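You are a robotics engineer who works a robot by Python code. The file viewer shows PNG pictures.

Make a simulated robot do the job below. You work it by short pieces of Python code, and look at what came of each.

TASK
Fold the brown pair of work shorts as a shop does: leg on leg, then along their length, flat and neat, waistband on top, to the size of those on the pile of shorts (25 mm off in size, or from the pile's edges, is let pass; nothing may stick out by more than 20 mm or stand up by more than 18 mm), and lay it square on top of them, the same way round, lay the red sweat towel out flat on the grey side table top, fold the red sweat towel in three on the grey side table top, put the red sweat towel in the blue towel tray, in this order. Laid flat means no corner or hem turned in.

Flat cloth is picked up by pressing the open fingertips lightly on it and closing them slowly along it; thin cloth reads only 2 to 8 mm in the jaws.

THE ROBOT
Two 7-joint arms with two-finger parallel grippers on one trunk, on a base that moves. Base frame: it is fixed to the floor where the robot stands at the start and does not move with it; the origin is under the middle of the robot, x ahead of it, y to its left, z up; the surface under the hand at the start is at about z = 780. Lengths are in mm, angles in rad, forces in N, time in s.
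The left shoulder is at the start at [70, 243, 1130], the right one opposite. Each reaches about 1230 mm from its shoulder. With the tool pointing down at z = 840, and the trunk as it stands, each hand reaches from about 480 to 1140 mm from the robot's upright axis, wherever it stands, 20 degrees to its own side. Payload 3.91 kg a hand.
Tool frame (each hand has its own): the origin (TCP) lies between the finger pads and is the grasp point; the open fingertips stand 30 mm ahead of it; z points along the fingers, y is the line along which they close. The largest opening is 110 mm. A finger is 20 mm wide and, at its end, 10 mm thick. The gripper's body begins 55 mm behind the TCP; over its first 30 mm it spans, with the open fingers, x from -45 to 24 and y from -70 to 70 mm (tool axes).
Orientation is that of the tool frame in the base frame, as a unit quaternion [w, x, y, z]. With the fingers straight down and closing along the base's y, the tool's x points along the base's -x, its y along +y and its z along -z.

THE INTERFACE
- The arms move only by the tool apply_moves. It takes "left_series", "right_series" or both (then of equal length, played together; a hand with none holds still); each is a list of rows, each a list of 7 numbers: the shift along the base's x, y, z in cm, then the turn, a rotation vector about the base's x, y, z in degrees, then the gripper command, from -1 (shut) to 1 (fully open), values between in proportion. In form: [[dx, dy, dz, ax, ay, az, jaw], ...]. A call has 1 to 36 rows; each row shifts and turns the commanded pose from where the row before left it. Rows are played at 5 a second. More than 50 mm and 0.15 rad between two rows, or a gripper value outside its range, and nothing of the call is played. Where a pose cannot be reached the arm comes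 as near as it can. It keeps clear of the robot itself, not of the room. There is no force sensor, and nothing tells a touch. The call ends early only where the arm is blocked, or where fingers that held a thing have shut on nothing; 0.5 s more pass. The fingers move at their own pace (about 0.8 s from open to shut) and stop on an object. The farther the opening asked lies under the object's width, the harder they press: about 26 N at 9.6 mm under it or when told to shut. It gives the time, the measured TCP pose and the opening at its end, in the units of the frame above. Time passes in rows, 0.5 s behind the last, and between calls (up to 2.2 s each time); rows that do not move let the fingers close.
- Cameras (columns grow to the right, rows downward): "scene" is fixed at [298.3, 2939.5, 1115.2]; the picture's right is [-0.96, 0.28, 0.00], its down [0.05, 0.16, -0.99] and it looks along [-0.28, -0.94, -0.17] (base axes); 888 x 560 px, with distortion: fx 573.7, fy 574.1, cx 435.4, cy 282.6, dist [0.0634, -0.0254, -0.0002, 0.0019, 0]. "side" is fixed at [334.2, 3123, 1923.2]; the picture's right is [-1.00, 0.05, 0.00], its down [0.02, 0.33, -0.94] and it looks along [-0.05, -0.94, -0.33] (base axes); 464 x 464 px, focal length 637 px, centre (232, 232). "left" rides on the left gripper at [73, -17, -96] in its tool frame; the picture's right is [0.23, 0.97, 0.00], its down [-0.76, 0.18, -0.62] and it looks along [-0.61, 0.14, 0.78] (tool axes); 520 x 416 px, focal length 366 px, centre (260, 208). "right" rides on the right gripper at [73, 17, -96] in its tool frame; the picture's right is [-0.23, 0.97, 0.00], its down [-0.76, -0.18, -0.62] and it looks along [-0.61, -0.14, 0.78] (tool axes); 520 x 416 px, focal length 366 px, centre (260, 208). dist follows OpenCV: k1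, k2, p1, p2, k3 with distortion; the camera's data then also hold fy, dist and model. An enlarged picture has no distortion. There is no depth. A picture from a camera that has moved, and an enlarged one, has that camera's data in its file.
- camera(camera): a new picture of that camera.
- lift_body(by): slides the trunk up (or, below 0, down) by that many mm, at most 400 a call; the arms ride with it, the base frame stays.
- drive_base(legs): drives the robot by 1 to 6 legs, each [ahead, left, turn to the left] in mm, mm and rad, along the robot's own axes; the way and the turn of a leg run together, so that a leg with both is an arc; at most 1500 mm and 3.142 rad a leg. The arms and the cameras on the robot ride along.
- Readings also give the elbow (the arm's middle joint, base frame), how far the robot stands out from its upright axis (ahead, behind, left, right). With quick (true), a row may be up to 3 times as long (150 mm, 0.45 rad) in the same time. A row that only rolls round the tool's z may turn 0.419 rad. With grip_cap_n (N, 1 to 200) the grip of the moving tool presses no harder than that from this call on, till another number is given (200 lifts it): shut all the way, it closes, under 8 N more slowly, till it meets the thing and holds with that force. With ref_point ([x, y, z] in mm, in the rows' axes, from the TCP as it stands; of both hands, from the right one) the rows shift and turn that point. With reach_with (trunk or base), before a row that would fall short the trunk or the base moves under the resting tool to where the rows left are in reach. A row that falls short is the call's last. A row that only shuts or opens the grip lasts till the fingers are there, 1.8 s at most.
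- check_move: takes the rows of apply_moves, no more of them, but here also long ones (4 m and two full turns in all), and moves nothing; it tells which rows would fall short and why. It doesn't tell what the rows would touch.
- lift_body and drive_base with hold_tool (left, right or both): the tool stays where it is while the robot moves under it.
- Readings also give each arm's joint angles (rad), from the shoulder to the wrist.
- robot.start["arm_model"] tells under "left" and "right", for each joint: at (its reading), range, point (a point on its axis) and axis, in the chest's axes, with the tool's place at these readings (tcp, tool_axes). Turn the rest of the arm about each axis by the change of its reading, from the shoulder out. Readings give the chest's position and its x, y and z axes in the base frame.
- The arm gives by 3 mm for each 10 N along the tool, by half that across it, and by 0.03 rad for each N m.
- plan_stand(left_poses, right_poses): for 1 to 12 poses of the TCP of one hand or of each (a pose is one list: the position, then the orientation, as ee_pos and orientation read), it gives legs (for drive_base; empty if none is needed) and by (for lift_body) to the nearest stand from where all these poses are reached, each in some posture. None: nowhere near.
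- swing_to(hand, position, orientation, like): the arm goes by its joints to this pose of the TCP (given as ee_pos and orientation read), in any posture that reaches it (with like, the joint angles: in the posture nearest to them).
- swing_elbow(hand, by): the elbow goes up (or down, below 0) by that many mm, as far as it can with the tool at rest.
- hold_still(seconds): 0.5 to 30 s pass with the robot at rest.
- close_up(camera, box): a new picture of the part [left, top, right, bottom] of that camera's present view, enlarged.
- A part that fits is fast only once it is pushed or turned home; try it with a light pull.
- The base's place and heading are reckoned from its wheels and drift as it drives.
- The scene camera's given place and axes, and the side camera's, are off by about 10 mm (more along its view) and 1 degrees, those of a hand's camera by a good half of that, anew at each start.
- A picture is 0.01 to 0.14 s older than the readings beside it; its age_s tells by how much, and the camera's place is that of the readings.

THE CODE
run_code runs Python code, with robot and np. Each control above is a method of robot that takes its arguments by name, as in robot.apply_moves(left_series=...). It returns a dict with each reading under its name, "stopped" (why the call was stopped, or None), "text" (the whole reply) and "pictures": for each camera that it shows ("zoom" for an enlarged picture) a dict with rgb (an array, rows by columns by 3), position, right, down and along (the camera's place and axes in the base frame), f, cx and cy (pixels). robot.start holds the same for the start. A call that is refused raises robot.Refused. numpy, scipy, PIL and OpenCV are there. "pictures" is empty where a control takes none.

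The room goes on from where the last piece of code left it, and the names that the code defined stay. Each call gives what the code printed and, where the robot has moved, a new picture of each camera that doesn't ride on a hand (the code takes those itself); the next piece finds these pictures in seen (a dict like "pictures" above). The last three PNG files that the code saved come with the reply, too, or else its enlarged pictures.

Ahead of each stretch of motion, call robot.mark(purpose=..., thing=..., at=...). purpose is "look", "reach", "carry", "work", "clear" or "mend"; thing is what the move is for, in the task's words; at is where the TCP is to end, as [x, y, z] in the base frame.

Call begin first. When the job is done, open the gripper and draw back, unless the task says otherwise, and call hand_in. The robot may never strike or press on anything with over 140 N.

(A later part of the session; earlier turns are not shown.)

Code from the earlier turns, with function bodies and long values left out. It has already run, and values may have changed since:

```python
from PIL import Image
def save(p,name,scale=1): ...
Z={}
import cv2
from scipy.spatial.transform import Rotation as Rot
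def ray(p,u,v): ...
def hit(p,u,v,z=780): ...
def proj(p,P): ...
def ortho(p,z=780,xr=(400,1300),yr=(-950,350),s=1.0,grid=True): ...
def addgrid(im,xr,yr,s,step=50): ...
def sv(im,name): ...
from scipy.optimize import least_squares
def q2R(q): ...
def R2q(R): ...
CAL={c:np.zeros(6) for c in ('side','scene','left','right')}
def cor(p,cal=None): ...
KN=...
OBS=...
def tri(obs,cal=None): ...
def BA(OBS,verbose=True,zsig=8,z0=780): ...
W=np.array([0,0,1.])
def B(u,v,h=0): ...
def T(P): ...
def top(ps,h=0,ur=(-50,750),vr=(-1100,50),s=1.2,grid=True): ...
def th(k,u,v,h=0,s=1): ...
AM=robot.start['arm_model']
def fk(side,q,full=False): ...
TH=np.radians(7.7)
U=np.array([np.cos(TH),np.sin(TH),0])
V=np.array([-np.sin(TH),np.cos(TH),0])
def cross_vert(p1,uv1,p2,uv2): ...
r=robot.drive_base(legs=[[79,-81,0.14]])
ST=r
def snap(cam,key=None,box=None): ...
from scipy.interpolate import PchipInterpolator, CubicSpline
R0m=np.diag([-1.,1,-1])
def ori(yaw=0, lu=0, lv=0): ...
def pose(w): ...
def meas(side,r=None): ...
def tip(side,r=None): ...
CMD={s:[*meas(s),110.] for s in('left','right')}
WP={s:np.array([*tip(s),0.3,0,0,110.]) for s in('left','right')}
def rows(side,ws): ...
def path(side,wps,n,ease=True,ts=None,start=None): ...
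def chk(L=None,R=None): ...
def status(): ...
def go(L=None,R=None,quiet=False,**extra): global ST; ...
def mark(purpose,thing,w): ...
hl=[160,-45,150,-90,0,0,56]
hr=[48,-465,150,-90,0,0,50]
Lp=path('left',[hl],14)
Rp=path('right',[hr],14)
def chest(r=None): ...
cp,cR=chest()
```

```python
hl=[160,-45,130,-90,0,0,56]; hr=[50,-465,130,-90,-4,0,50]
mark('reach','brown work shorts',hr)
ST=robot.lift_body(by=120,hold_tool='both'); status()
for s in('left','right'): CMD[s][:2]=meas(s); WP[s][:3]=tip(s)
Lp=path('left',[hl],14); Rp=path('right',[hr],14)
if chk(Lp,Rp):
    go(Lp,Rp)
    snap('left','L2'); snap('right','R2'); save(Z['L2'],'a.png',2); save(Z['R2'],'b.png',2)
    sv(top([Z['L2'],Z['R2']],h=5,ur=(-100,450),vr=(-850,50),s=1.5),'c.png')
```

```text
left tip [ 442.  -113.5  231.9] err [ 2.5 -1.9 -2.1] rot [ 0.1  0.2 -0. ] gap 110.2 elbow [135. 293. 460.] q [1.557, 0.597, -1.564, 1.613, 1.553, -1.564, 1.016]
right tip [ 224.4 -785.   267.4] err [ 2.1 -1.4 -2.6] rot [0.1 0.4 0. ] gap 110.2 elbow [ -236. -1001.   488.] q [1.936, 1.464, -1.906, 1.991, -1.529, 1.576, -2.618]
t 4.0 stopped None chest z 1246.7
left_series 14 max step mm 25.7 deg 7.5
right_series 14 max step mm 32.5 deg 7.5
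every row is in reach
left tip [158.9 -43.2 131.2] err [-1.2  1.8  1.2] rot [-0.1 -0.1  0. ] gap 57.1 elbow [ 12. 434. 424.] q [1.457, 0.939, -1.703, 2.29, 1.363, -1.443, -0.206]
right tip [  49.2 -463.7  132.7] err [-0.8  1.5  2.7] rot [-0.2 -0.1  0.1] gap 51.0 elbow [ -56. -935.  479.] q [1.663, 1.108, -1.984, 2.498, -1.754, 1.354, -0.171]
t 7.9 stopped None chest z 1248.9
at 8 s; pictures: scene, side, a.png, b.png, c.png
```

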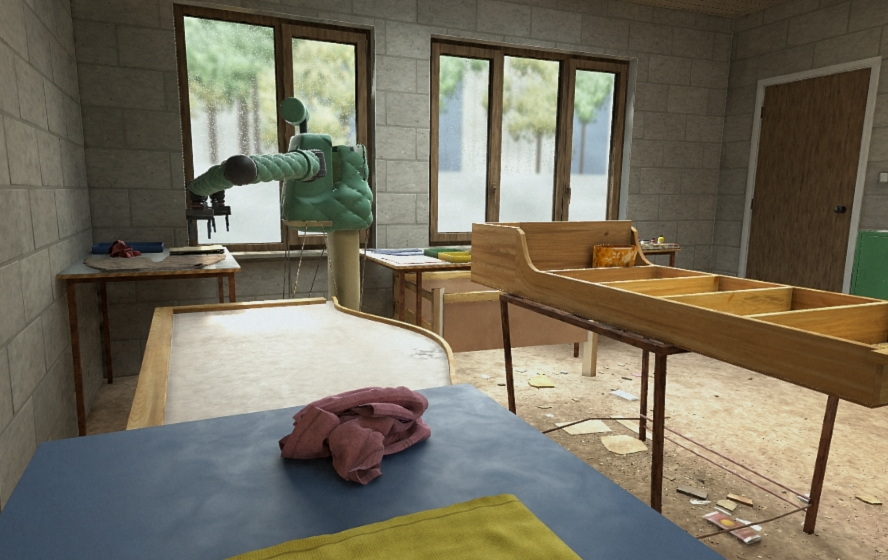

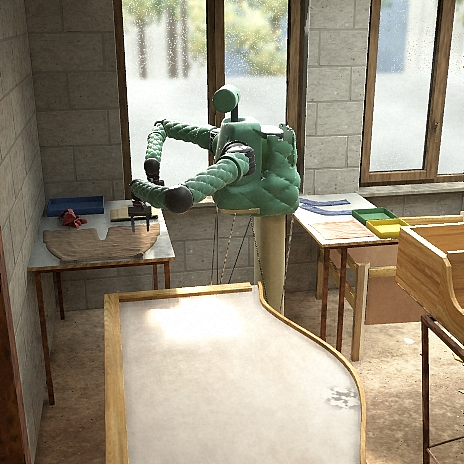

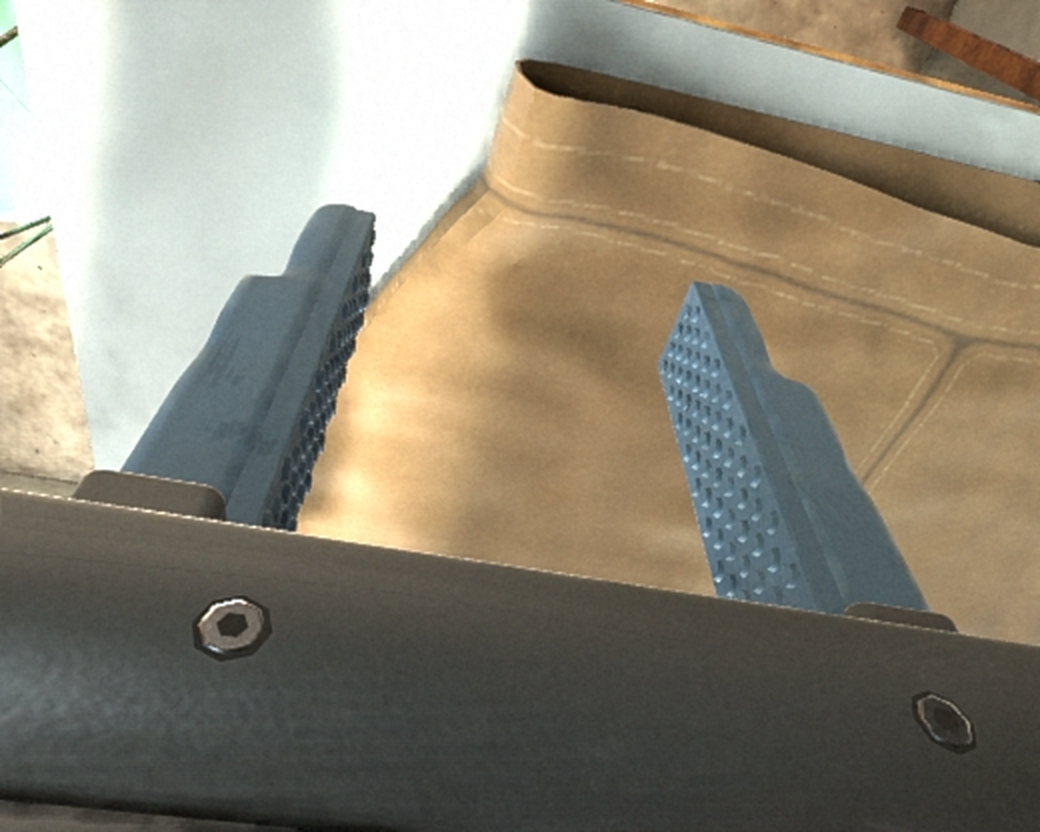

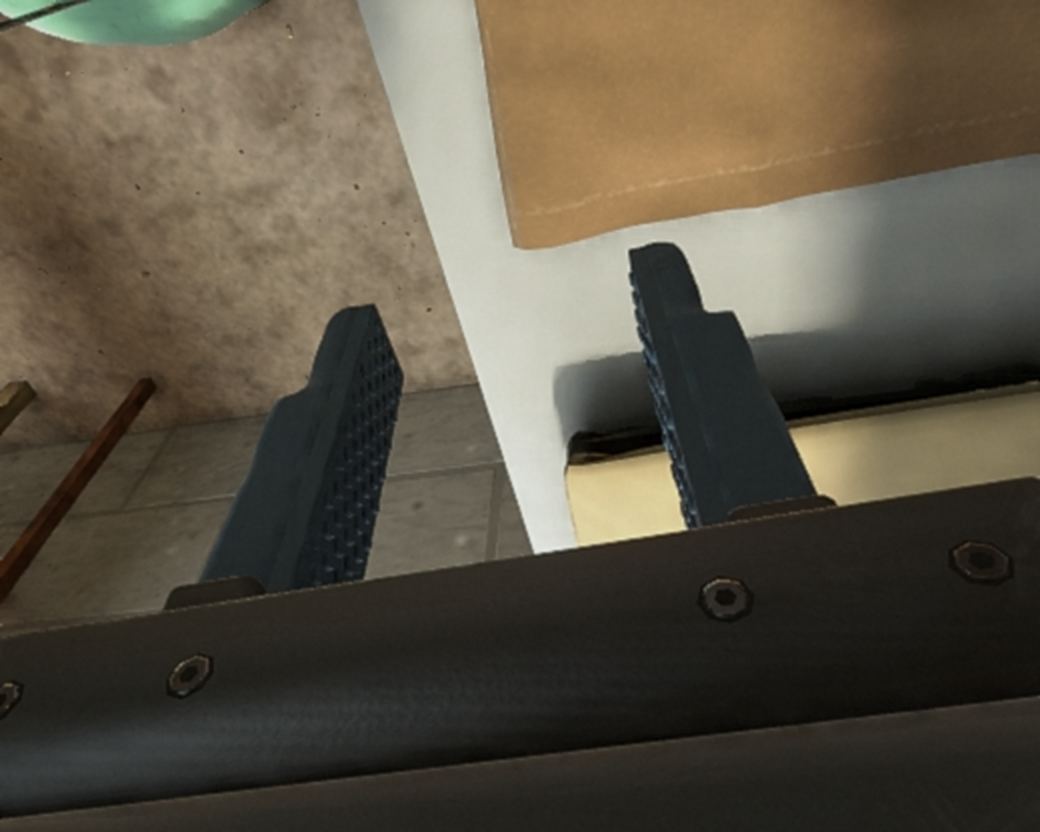

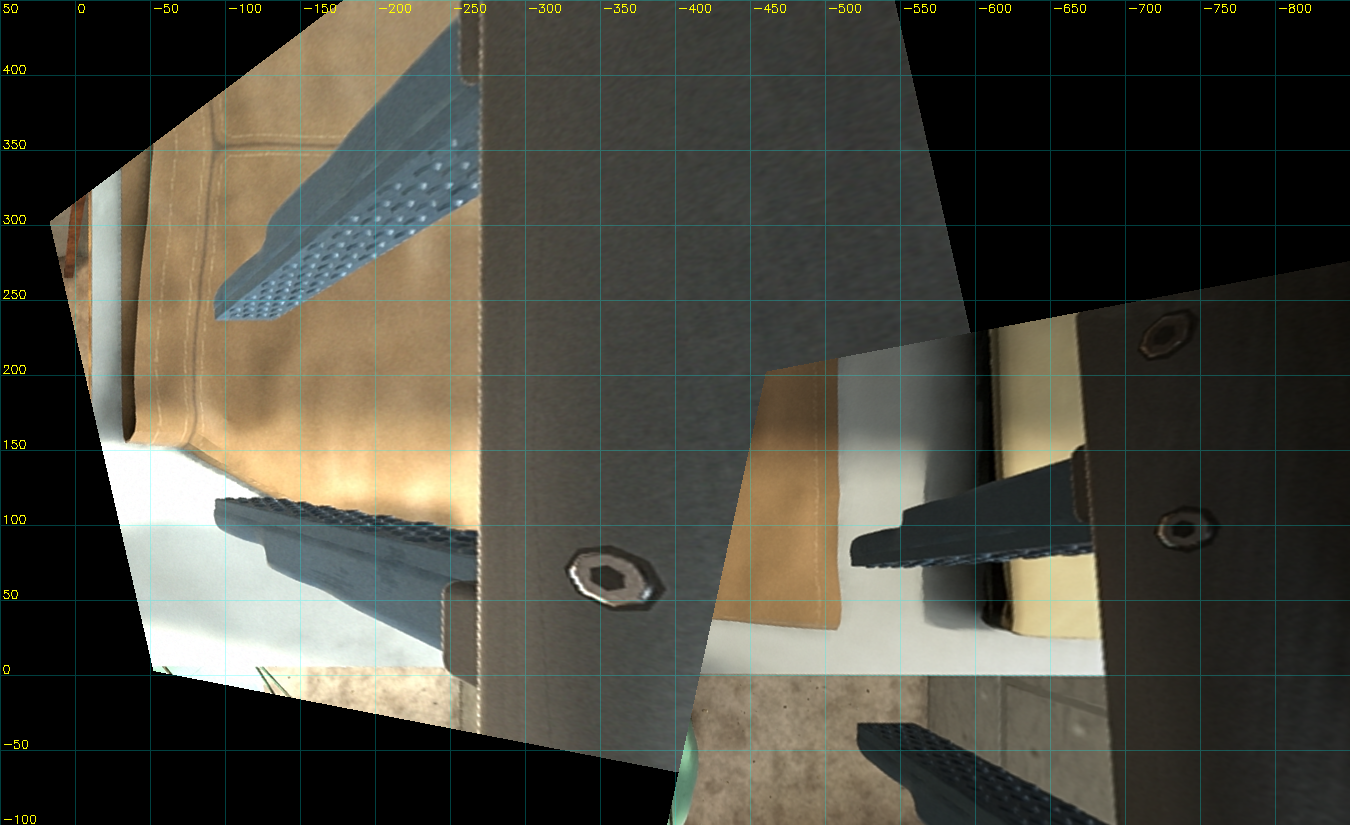

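```python
for s in('left','right'): CMD[s][0]=meas(s)[0]
snap('side','s6',[105,195,183,273]); snap('scene','c7',[130,200,278,293])
def fingerpts(side,r=None):
    r=r or ST; p,R=meas(side,r); g=r[side+'_finger_gap']/2
    return {(sx,sy):p+R.apply([10*sx,g*sy,30]) for sx in(1,-1) for sy in(1,-1)}
def draw(p,pts,scale,name):
    im=np.array(Image.fromarray(p['rgb']).resize((int(p['rgb'].shape[1]*scale),int(p['rgb'].shape[0]*scale)),Image.LANCZOS))
    for X in pts:
        uv=proj(cor(p),X)[0]*scale; cv2.circle(im,(int(round(uv[0])),int(round(uv[1]))),2,(255,0,255),-1); 
    sv(im,name)
F=list(fingerpts('left').values())+list(fingerpts('right').values())
draw(Z['s6'],F+[B(0,-10,0)],2,'a.png'); draw(Z['c7'],F+[B(0,-10,0)],1.5,'b.png')
for s in('left','right'):
    for k,X in fingerpts(s).items(): print(s,k,(proj(cor(Z['s6']),X)[0]*2).round(1),(proj(cor(Z['c7']),X)[0]*1.5).round(1),(proj(cor(Z[s[0].upper()+'2']),X)[0]*2).round(1))
```

```text
left (1, 1) [355.6 442.8] [570.  355.8] [689.  275.6]
left (1, -1) [497.2 433.5] [695.1 353.2] [375.3 208.1]
left (-1, 1) [353.2 426.9] [569.3 352.5] [652.2 363.6]
left (-1, -1) [493.9 417.8] [693.6 350. ] [364.2 307.3]
right (1, 1) [558.8 131.6] [771.8 293.8] [629.6 253.2]
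right (1, -1) [669.3 117.7] [866. 286.] [379.9 305.6]
right (-1, 1) [555.5 119.2] [770.  291.3] [642.3 338.4]
right (-1, -1) [665.5 105.3] [863.6 283.6] [411.  383.2]
at 8 s; pictures: a.png, b.png
```

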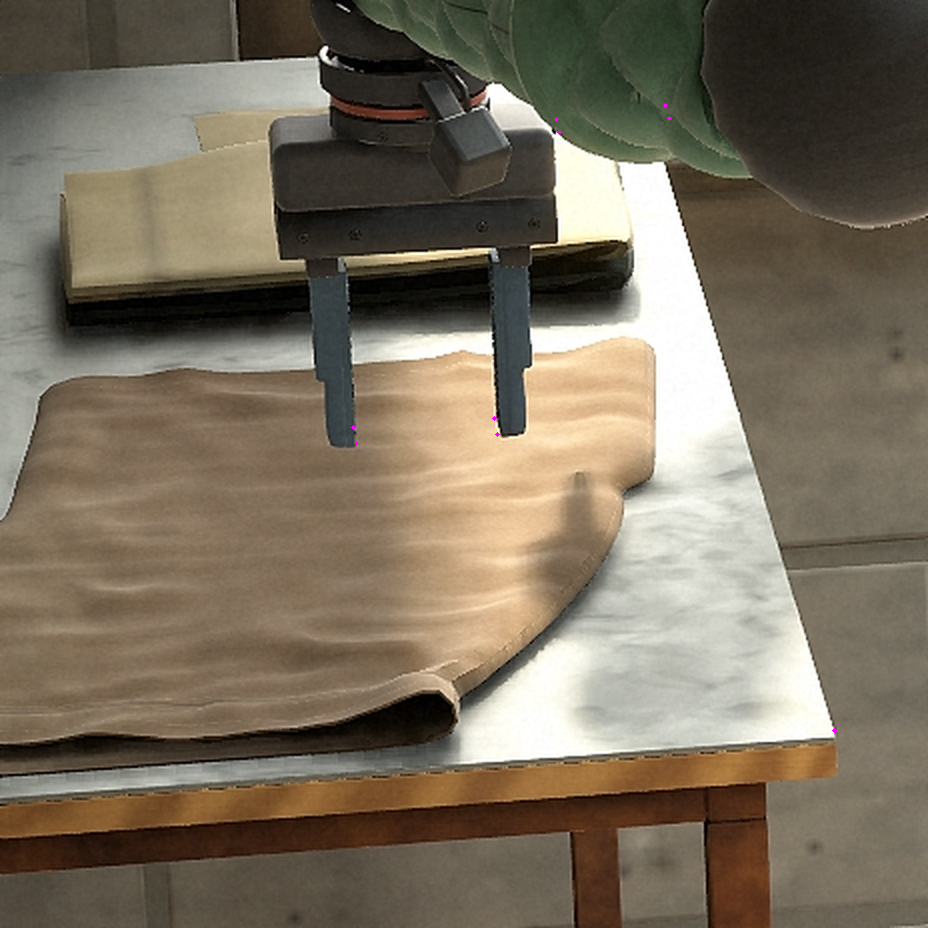

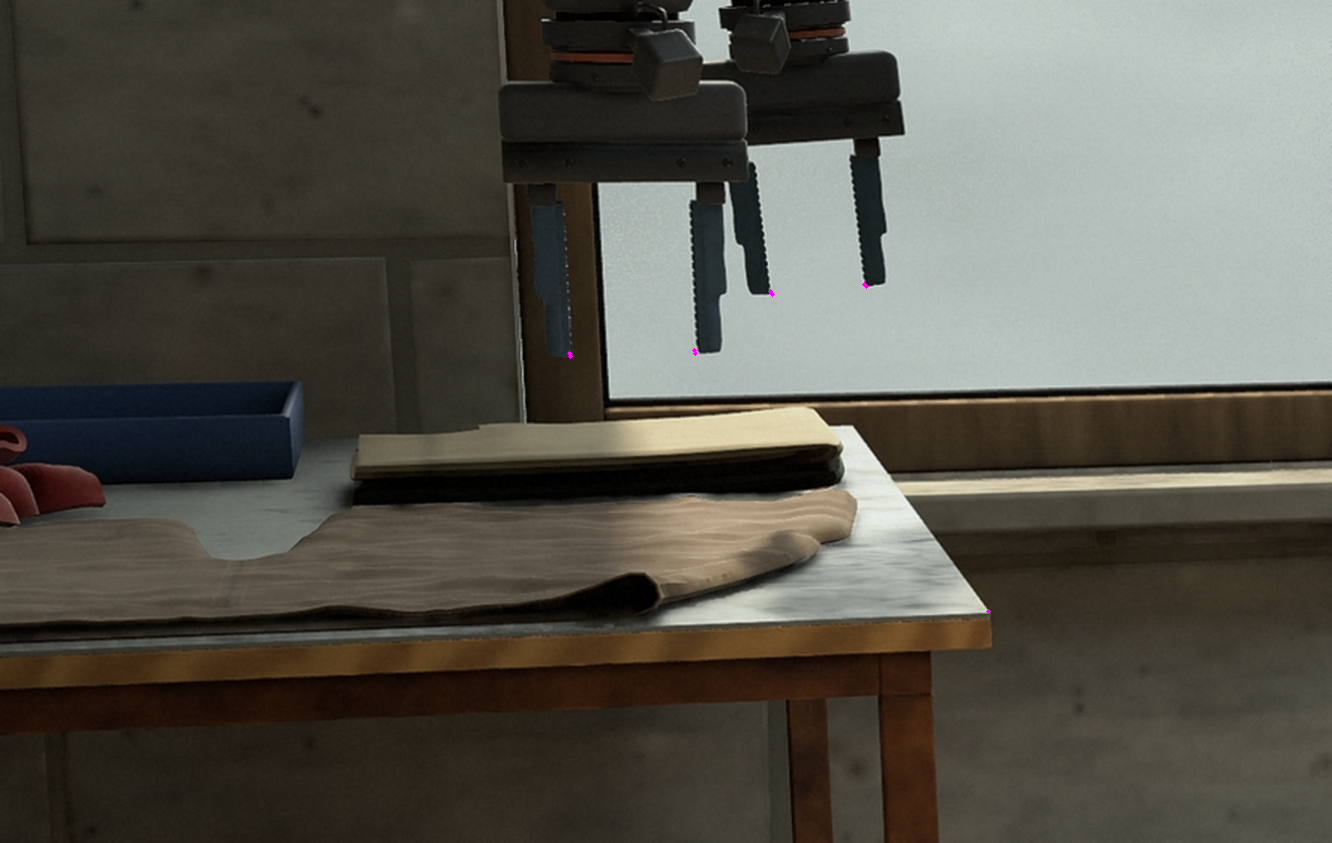

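```python
fl=fingerpts('left'); fr=fingerpts('right')
pl,Rl=meas('left'); pr,Rr=meas('right')
KN.update(l2a=pl+Rl.apply([10,33.5,30]),l2b=pl+Rl.apply([10,-33.5,30]),r2a=pr+Rr.apply([10,30.5,30]),r2b=pr+Rr.apply([10,-30.5,30]))
OLD={k for k in KN if k[1]=='f'}
OBS+=[('s6',2,'l2a',342,446.5,2),('s6',2,'l2b',512,436,2),('c7',1.5,'l2a',559,356.5,1.5),('c7',1.5,'l2b',708.5,353,1.5),('c7',1.5,'r2a',761,294.5,1.5),('c7',1.5,'r2b',876,285.5,1.5),
('s6',2,'T_nl',836,739,2),('c7',1.5,'T_nl',989,612.5,1.5),('c7',1.5,'T_nr',850,426,2),
('L1',2,'T_fl',580,486,2),('L1',2,'wc',622,293,2),('L0',2,'wc',697,384,2),('L1',2,'wj',556,277,3),('L0',2,'wj',630,379,3),
('R1',2,'T_tray1',541,251,3),('R1',2,'tray3',127,368,4),('R1',2,'yw',532,202,2),('R1',2,'yh',312,117,2),
('L2',2,'sj',957,347,3),('s2',2,'sj',90,712,3),('R1',2,'yl',906,121,3),('s6',2,'yl',69,287,4)]
OBS=[o for o in OBS if o[2]!='T_nr']
DR=np.zeros(3)
def drift(X,d):
    X=np.asarray(X,float); c=np.array([700,-200,0.]); return Rot.from_rotvec([0,0,d[2]]).apply(X-c)+c+[d[0],d[1],0]
def BA(OBS,verbose=True,zsig=8,z0=780,extra=None):
    names=sorted({o[2] for o in OBS if o[2] not in KN}); cams=list(CAL)
    P0=[]
    for n in names:
        o=[o for o in OBS if o[2]==n][-1]; P0.append(hit(cor(Z[o[0]]),o[3]/o[1],o[4]/o[1],790))
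    x0=np.concatenate([np.concatenate([CAL[c] for c in cams]),[780],DR,np.ravel(P0)])
    sig=np.concatenate([[10,10,20,.017,.017,.017]]*2+[[4,4,7,.008,.008,.008]]*2)
    def un(x): return {c:x[6*i:6*i+6] for i,c in enumerate(cams)},x[24],x[25:28],dict(zip(names,x[28:].reshape(-1,3)))
    def res(x):
        cal,zt,d,P=un(x); r=[]; cc={}
        for k,s,n,u,v,sg in OBS:
            if k not in cc:
                cc[k]=cor(Z[k],cal)
                if k in('L0','R0'):
                    cc[k]['position']=drift(cc[k]['position'],d)
                    for a in('right','down','along'): cc[k][a]=Rot.from_rotvec([0,0,d[2]]).apply(cc[k][a])
            X=KN[n] if n in KN else P[n]
            if n in OLD: X=drift(X,d)
            r+=list((proj(cc[k],X)[0]*s-[u,v])/sg)
        r+=[(P[n][2]-zt)/0.5 for n in names if n.startswith('T_')]
        r+=[(P['sj'][2]-zt-5)/2]
        return np.concatenate([r,x[:24]/sig,[(zt-z0)/zsig],d/[3,3,.004]])
    S=least_squares(res,x0,x_scale='jac',loss='soft_l1')
    cal,zt,d,P=un(S.x); CAL.update(cal); DR[:]=d
    cov=np.linalg.pinv(S.jac.T@S.jac)
    print('zt',zt,'+-',cov[24,24]**.5,'drift',d)
    for c in cal: print(c,cal[c][:3].round(1),np.degrees(cal[c][3:]).round(2))
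    if verbose:
        for n in P: print(n,T(P[n]).round(1))
    r=res(S.x)
    for i,o in enumerate(OBS):
        if np.abs(r[2*i:2*i+2]).max()>1.5: print('res',o,(r[2*i:2*i+2]*o[5]).round(1))
    return zt,P
zt,PT=BA(OBS)
print('hem corner',th('R2',515,247,8,2),'edge',th('R2',487,80,8,2),'waist',th('L2',520,62,10,2),th('L2',484,178,10,2),'centre',th('L2',865,485,5,2))
print('far',th('s1',153,445,10,2),th('s1',153,500,8,2),th('s1',857,535,4,2),th('s2',775,360,10,2))
```

```text
zt 780.7234608691032 +- 1.0238922346207977 drift [ 2.60235996e-01 -2.55876367e+00 -1.33162782e-03]
side [-4.1 -3.3  5.3] [0.23 0.08 0.35]
scene [ -6.  -14.1  -9.4] [ 0.76 -0.81 -0.66]
left [-0.4  0.9 10.5] [-0.08 -0.23  0.04]
right [ 1.  -0.3 -6.2] [-0.17  0.13  0.11]
T_fl [699.  -11.3   0. ]
T_nl [ 0.5 -3.5  0. ]
T_tray1 [ 3.399e+02 -7.944e+02  1.000e-01]
sj [350.1 -96.7   4.7]
tray2 [ 339.5 -794.7   38.9]
tray3 [  340.  -1049.     38.2]
wc [554.6 -29.3  -0.6]
wj [ 5.538e+02 -6.830e+01 -1.000e-01]
yh [ 233.3 -889.7   20.6]
yl [ 300.6 -600.8   24.8]
yw [ 300.2 -791.3   24.5]
res ('c3', 1.5, 'yw', 449, 343, 2) [0.6 3. ]
res ('L0', 2, 'lfB', 221, 272, 5) [1.7 9.4]
hem corner [  30.9 -506.8    8. ] edge [  35.6 -447.     8. ] waist [155.6 -32.3  10. ] [151.9 -69.9  10. ] centre [ 353.7 -174.9    5. ]
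far [ 665.7 -488.6   10. ] [ 660.1 -417.3    8. ] [ 352.  -317.2    4. ] [  33.1 -478.7   10. ]
at 8 s; pictures: none, as the robot has not moved
```

```python
gl=[163,-54,1,-90,0,0,48]; gr=[44,-462,1,-90,0,0,44]
Lp=path('left',[[163,-54,30,-90,0,0,48],gl],9,ts=[0,1,1.6]); Rp=path('right',[[44,-462,30,-90,0,0,44],gr],9,ts=[0,1,1.6])
print(Lp[:,2].round())
if chk(Lp,Rp):
    mark('reach','brown work shorts',gr); go(Lp,Rp)
    snap('left','L3'); snap('right','R3'); snap('scene','c8',[150,225,250,288])
    save(Z['L3'],'a.png',2); save(Z['R3'],'b.png',2); save(Z['c8'],'c.png',1.5)
```

```text
[121. 100.  75.  54.  36.  22.  10.   3.   1.]
left_series 9 max step mm 24.9 deg 0.0
right_series 9 max step mm 24.8 deg 1.2
every row is in reach
left tip [163.  -53.9   3.3] err [0.  0.1 2.3] rot [ 0.   0.  -0.2] gap 47.9 elbow [ 26. 411. 362.] q [1.307, 0.874, -1.798, 2.18, 1.169, -1.325, -0.201]
right tip [  44.4 -462.3    1.9] err [ 0.5 -0.2  0.9] rot [-0.2  0.2  0. ] gap 45.2 elbow [ -35. -919.  414.] q [1.45, 1.051, -2.091, 2.416, -2.107, 1.223, -0.087]
t 10.0 stopped None chest z 1248.5
at 10 s; pictures: scene, side, a.png, b.png, c.png
```

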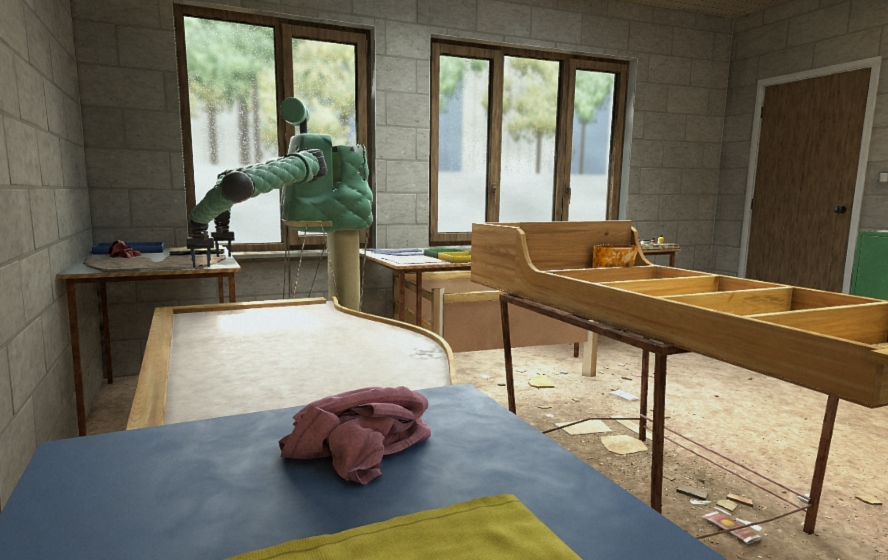

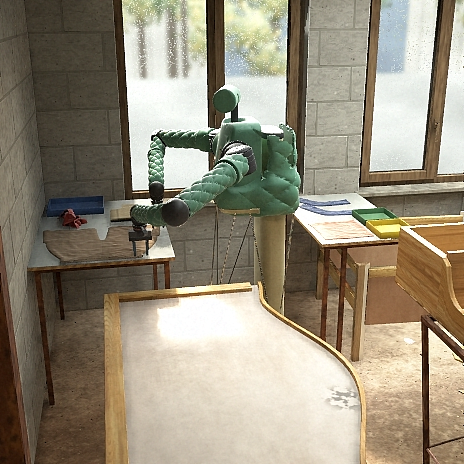

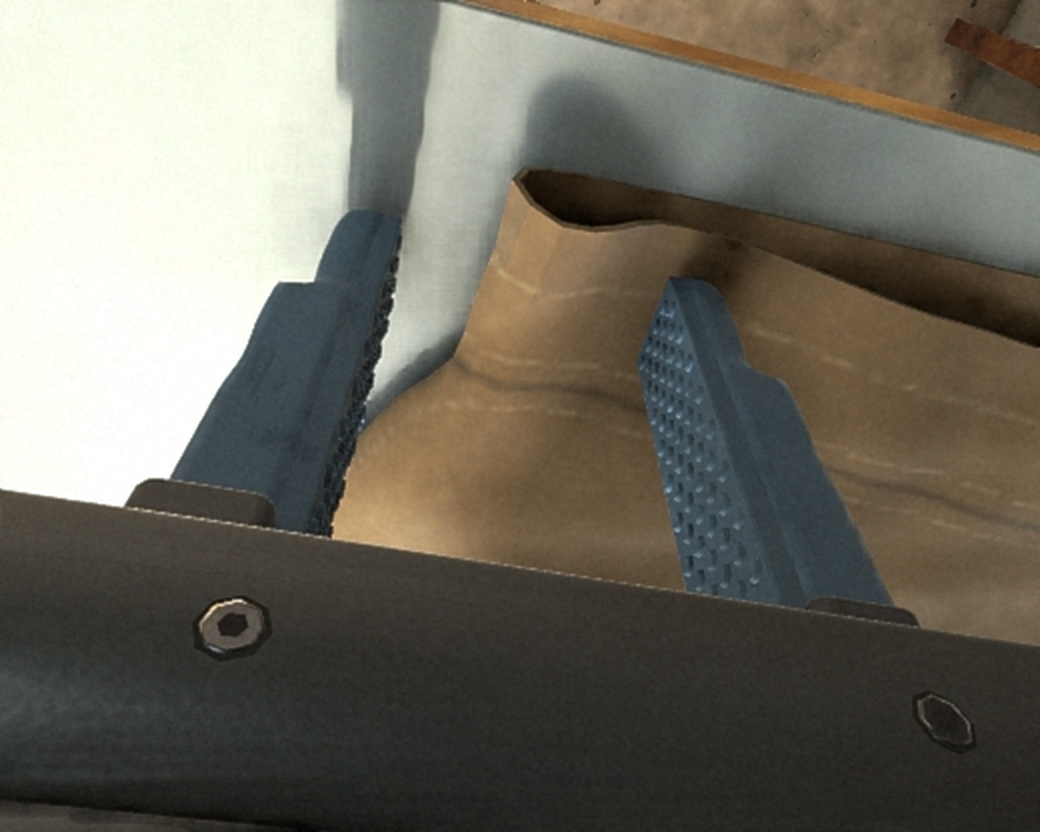

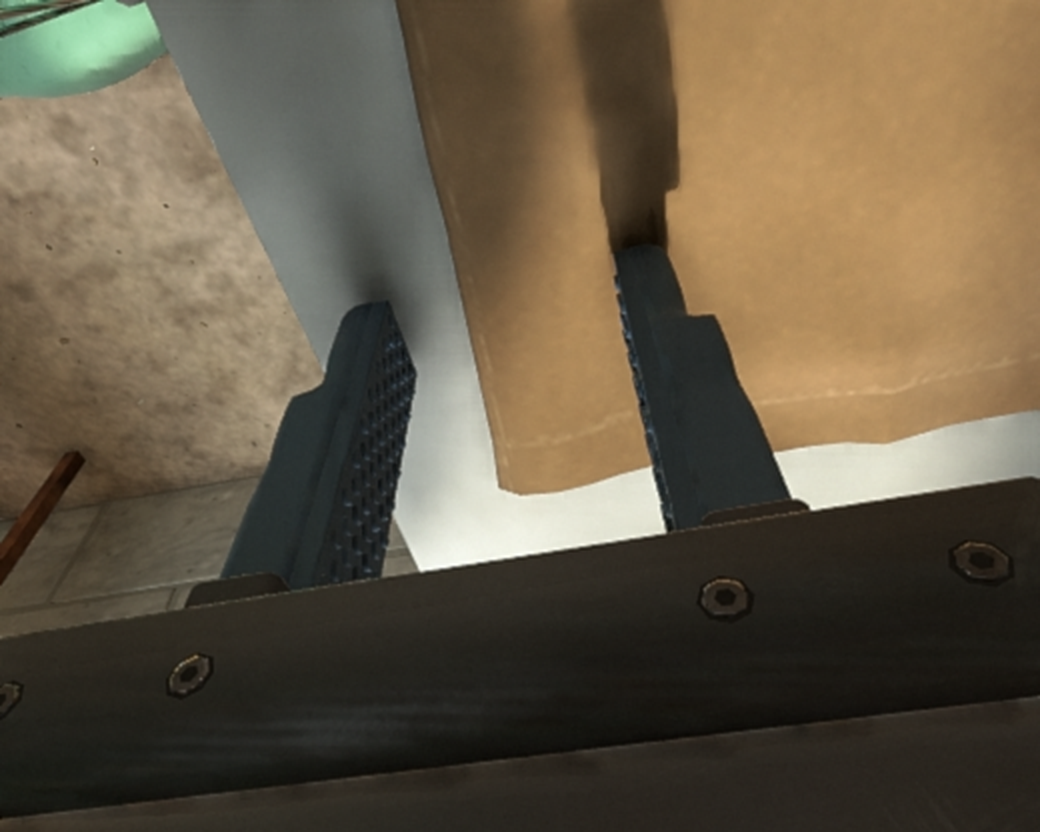

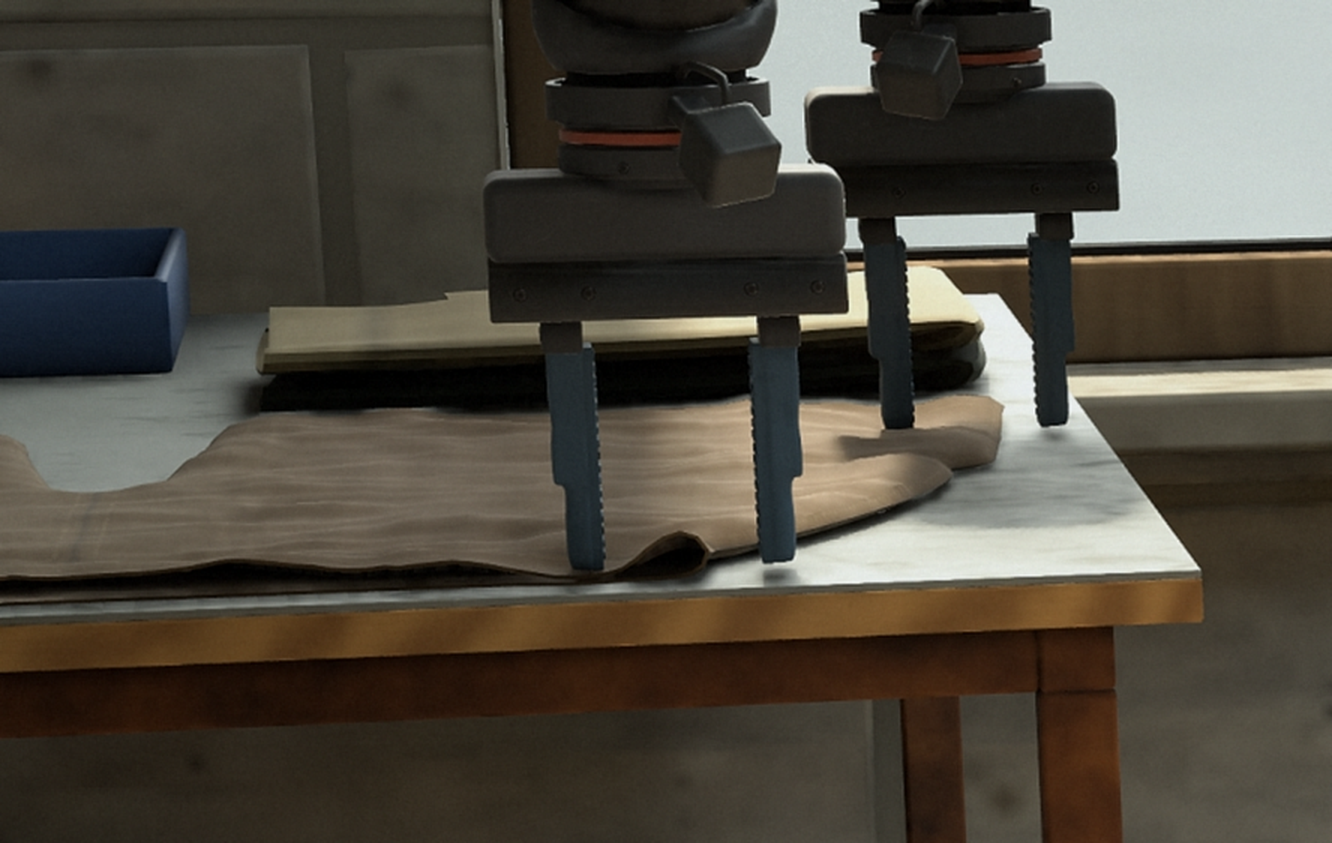

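```python
def sweep(w,h,n=7,shift=(1,0),frac=1.0,gend=4):
    out=[]; g0=w[6]
    for i in range(1,n+1):
        g=g0+(gend-g0)*i/n; d=(g0-g)/2*frac
        out.append([w[0]+shift[0]*d,w[1]+shift[1]*d,h,*w[3:6],g if i<n else 0])
    out+= [out[-1]]*2
    return np.array(out,float)
Lp=sweep(gl,0.3,frac=0.85); Rp=sweep(gr,-0.7,frac=0.85)
mark('work','brown work shorts',Rp[-1]); go(Lp,Rp)
snap('left','L4'); snap('right','R4'); snap('scene','c9',[150,225,250,288])
save(Z['L4'],'a.png',2); save(Z['R4'],'b.png',2); save(Z['c9'],'c.png',1.5)
```

```text
left tip [181.4 -54.2   3.2] err [-0.2 -0.2  2.9] rot [-0.1  0.1 -0.3] gap 4.8 elbow [ 32. 406. 364.] q [1.311, 0.862, -1.789, 2.14, 1.19, -1.319, -0.236]
right tip [  60.4 -462.1    1.5] err [-0.6 -0.1  2.2] rot [0.  0.  0.2] gap 5.8 elbow [ -29. -916.  419.] q [1.468, 1.038, -2.094, 2.386, -2.086, 1.208, -0.108]
t 12.5 stopped None chest z 1249.3
at 13 s; pictures: scene, side, a.png, b.png, c.png
```

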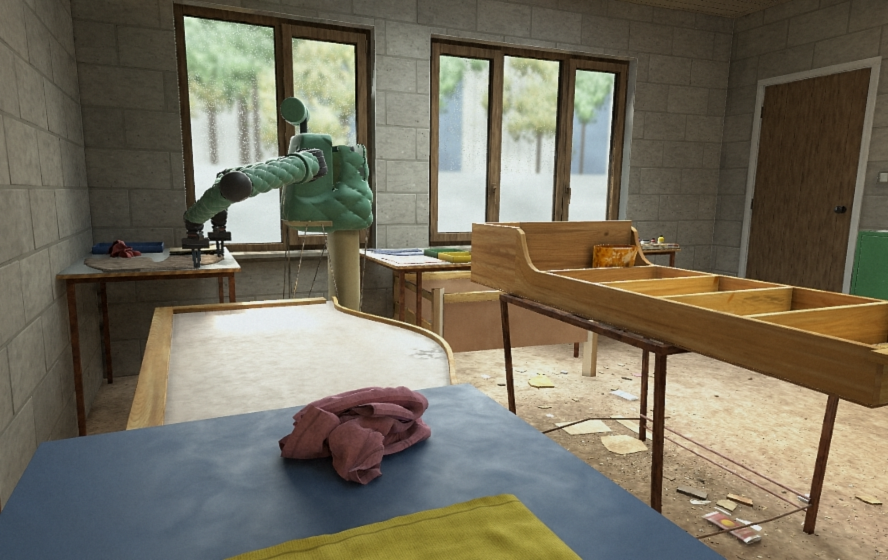

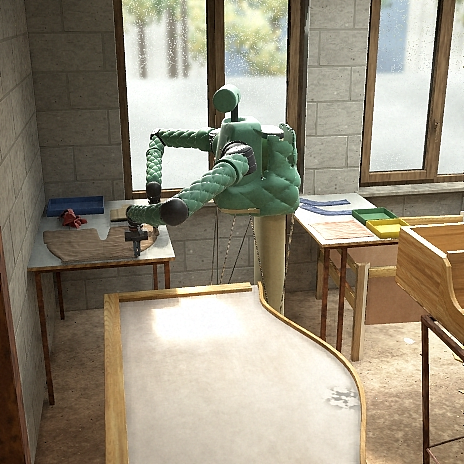

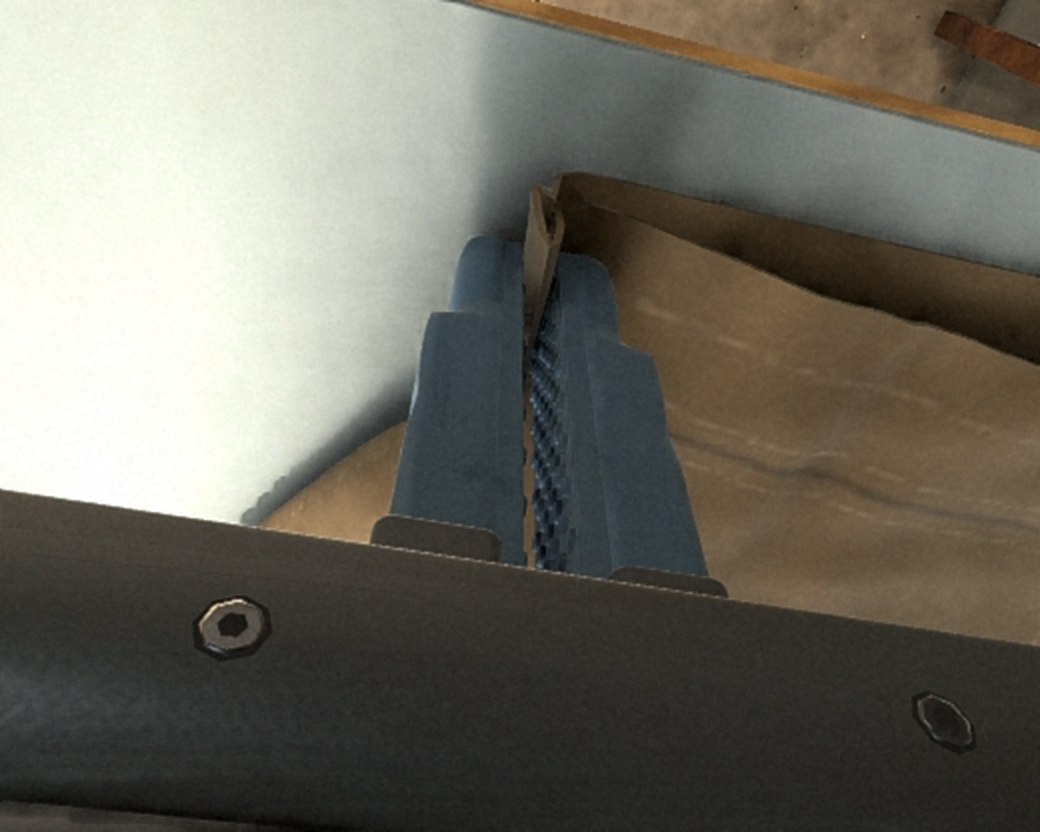

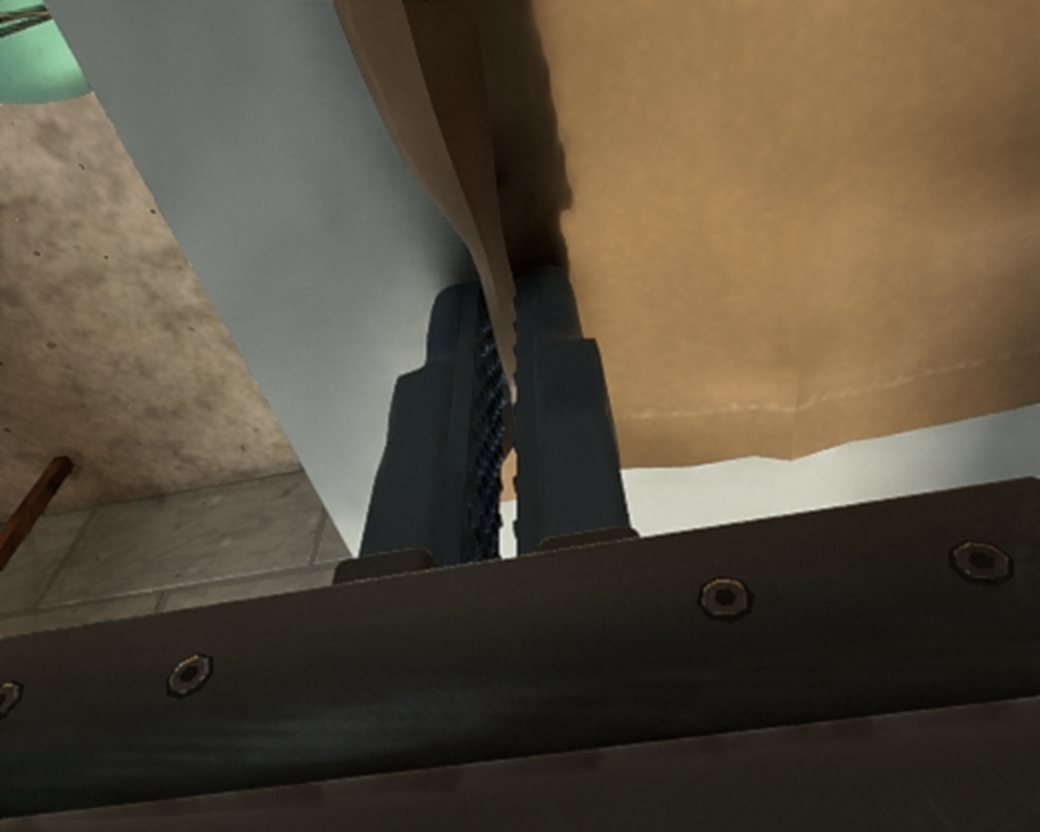

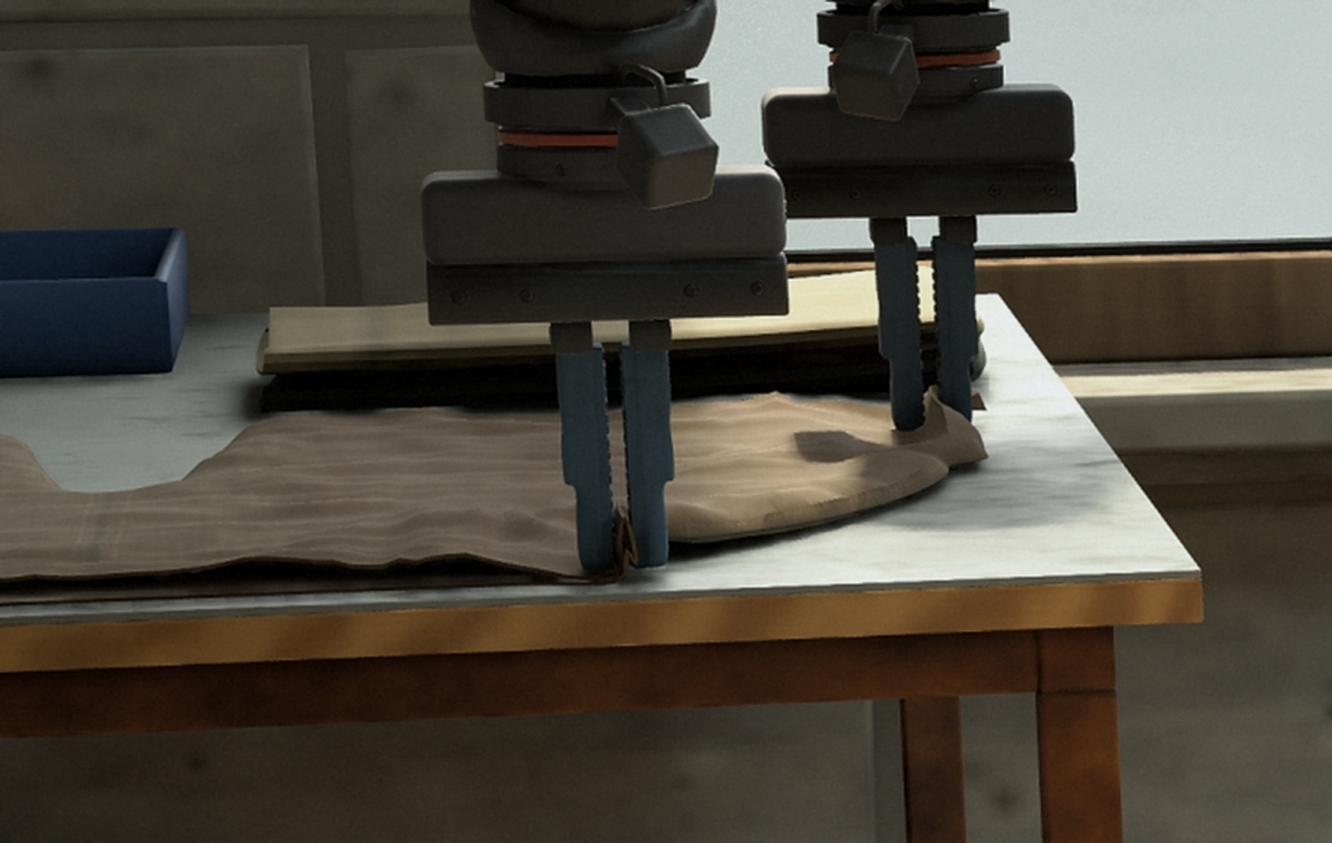

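```python
n=27
x=np.linspace(0,1,400); v=np.minimum(1,np.minimum(x,1-x)/0.12+0.15); c=np.r_[0,np.cumsum((v[1:]+v[:-1])/2)]; s=np.interp(np.arange(1,n+1)/n,x,c/c[-1])
a=s*np.radians(174)
def arc(u0,v0,uc,ue,hk,lu_end,h0=3,h1=10):
    r0=uc-u0; r1=ue-uc; out=[]
    for ai,si in zip(a,s):
        r=r0+(r1-r0)*si
        out.append([uc-r*np.cos(ai),v0,h0+(h1-h0)*si+hk*r*np.sin(ai),-90,lu_end*np.clip((si-0.35)/0.6,0,1),0,0])
    return np.array(out)
Lp=arc(WP['left'][0],-54,354,517,0.90,-25); Rp=arc(WP['right'][0],-462,350,630,0.92,3)
print(Lp[-1].round(),Rp[-1].round())
if chk(Lp,Rp):
    mark('work','brown work shorts',Rp[-1]); go(Lp,Rp)
    snap('left','L5'); snap('right','R5'); snap('scene','c10',[60,210,208,303])
    save(Z['L5'],'a.png',2); save(Z['R5'],'b.png',2); save(Z['c10'],'c.png',1.5)
```

```text
[516. -54.  25. -90. -25.   0.   0.] [ 628. -462.   37.  -90.    3.    0.    0.]
left_series 27 max step mm 21.5 deg 1.7
right_series 27 max step mm 34.9 deg 0.2
every row is in reach
left tip [516.5 -53.3  25.6] err [0.4 0.8 0.3] rot [-0.3 -0.1  0. ] gap 4.4 elbow [173. 185. 363.] q [1.372, 0.377, -1.672, 0.953, 1.752, -1.674, -1.002]
right tip [ 629.  -461.6   37. ] err [0.5 0.5 0.1] rot [-0.1 -0.   0. ] gap 5.8 elbow [ 171. -667.  411.] q [1.477, 0.45, -1.827, 0.97, -1.508, 1.222, -1.037]
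t 19.1 stopped None chest z 1248.6
at 20 s; pictures: scene, side, a.png, b.png, c.png
```

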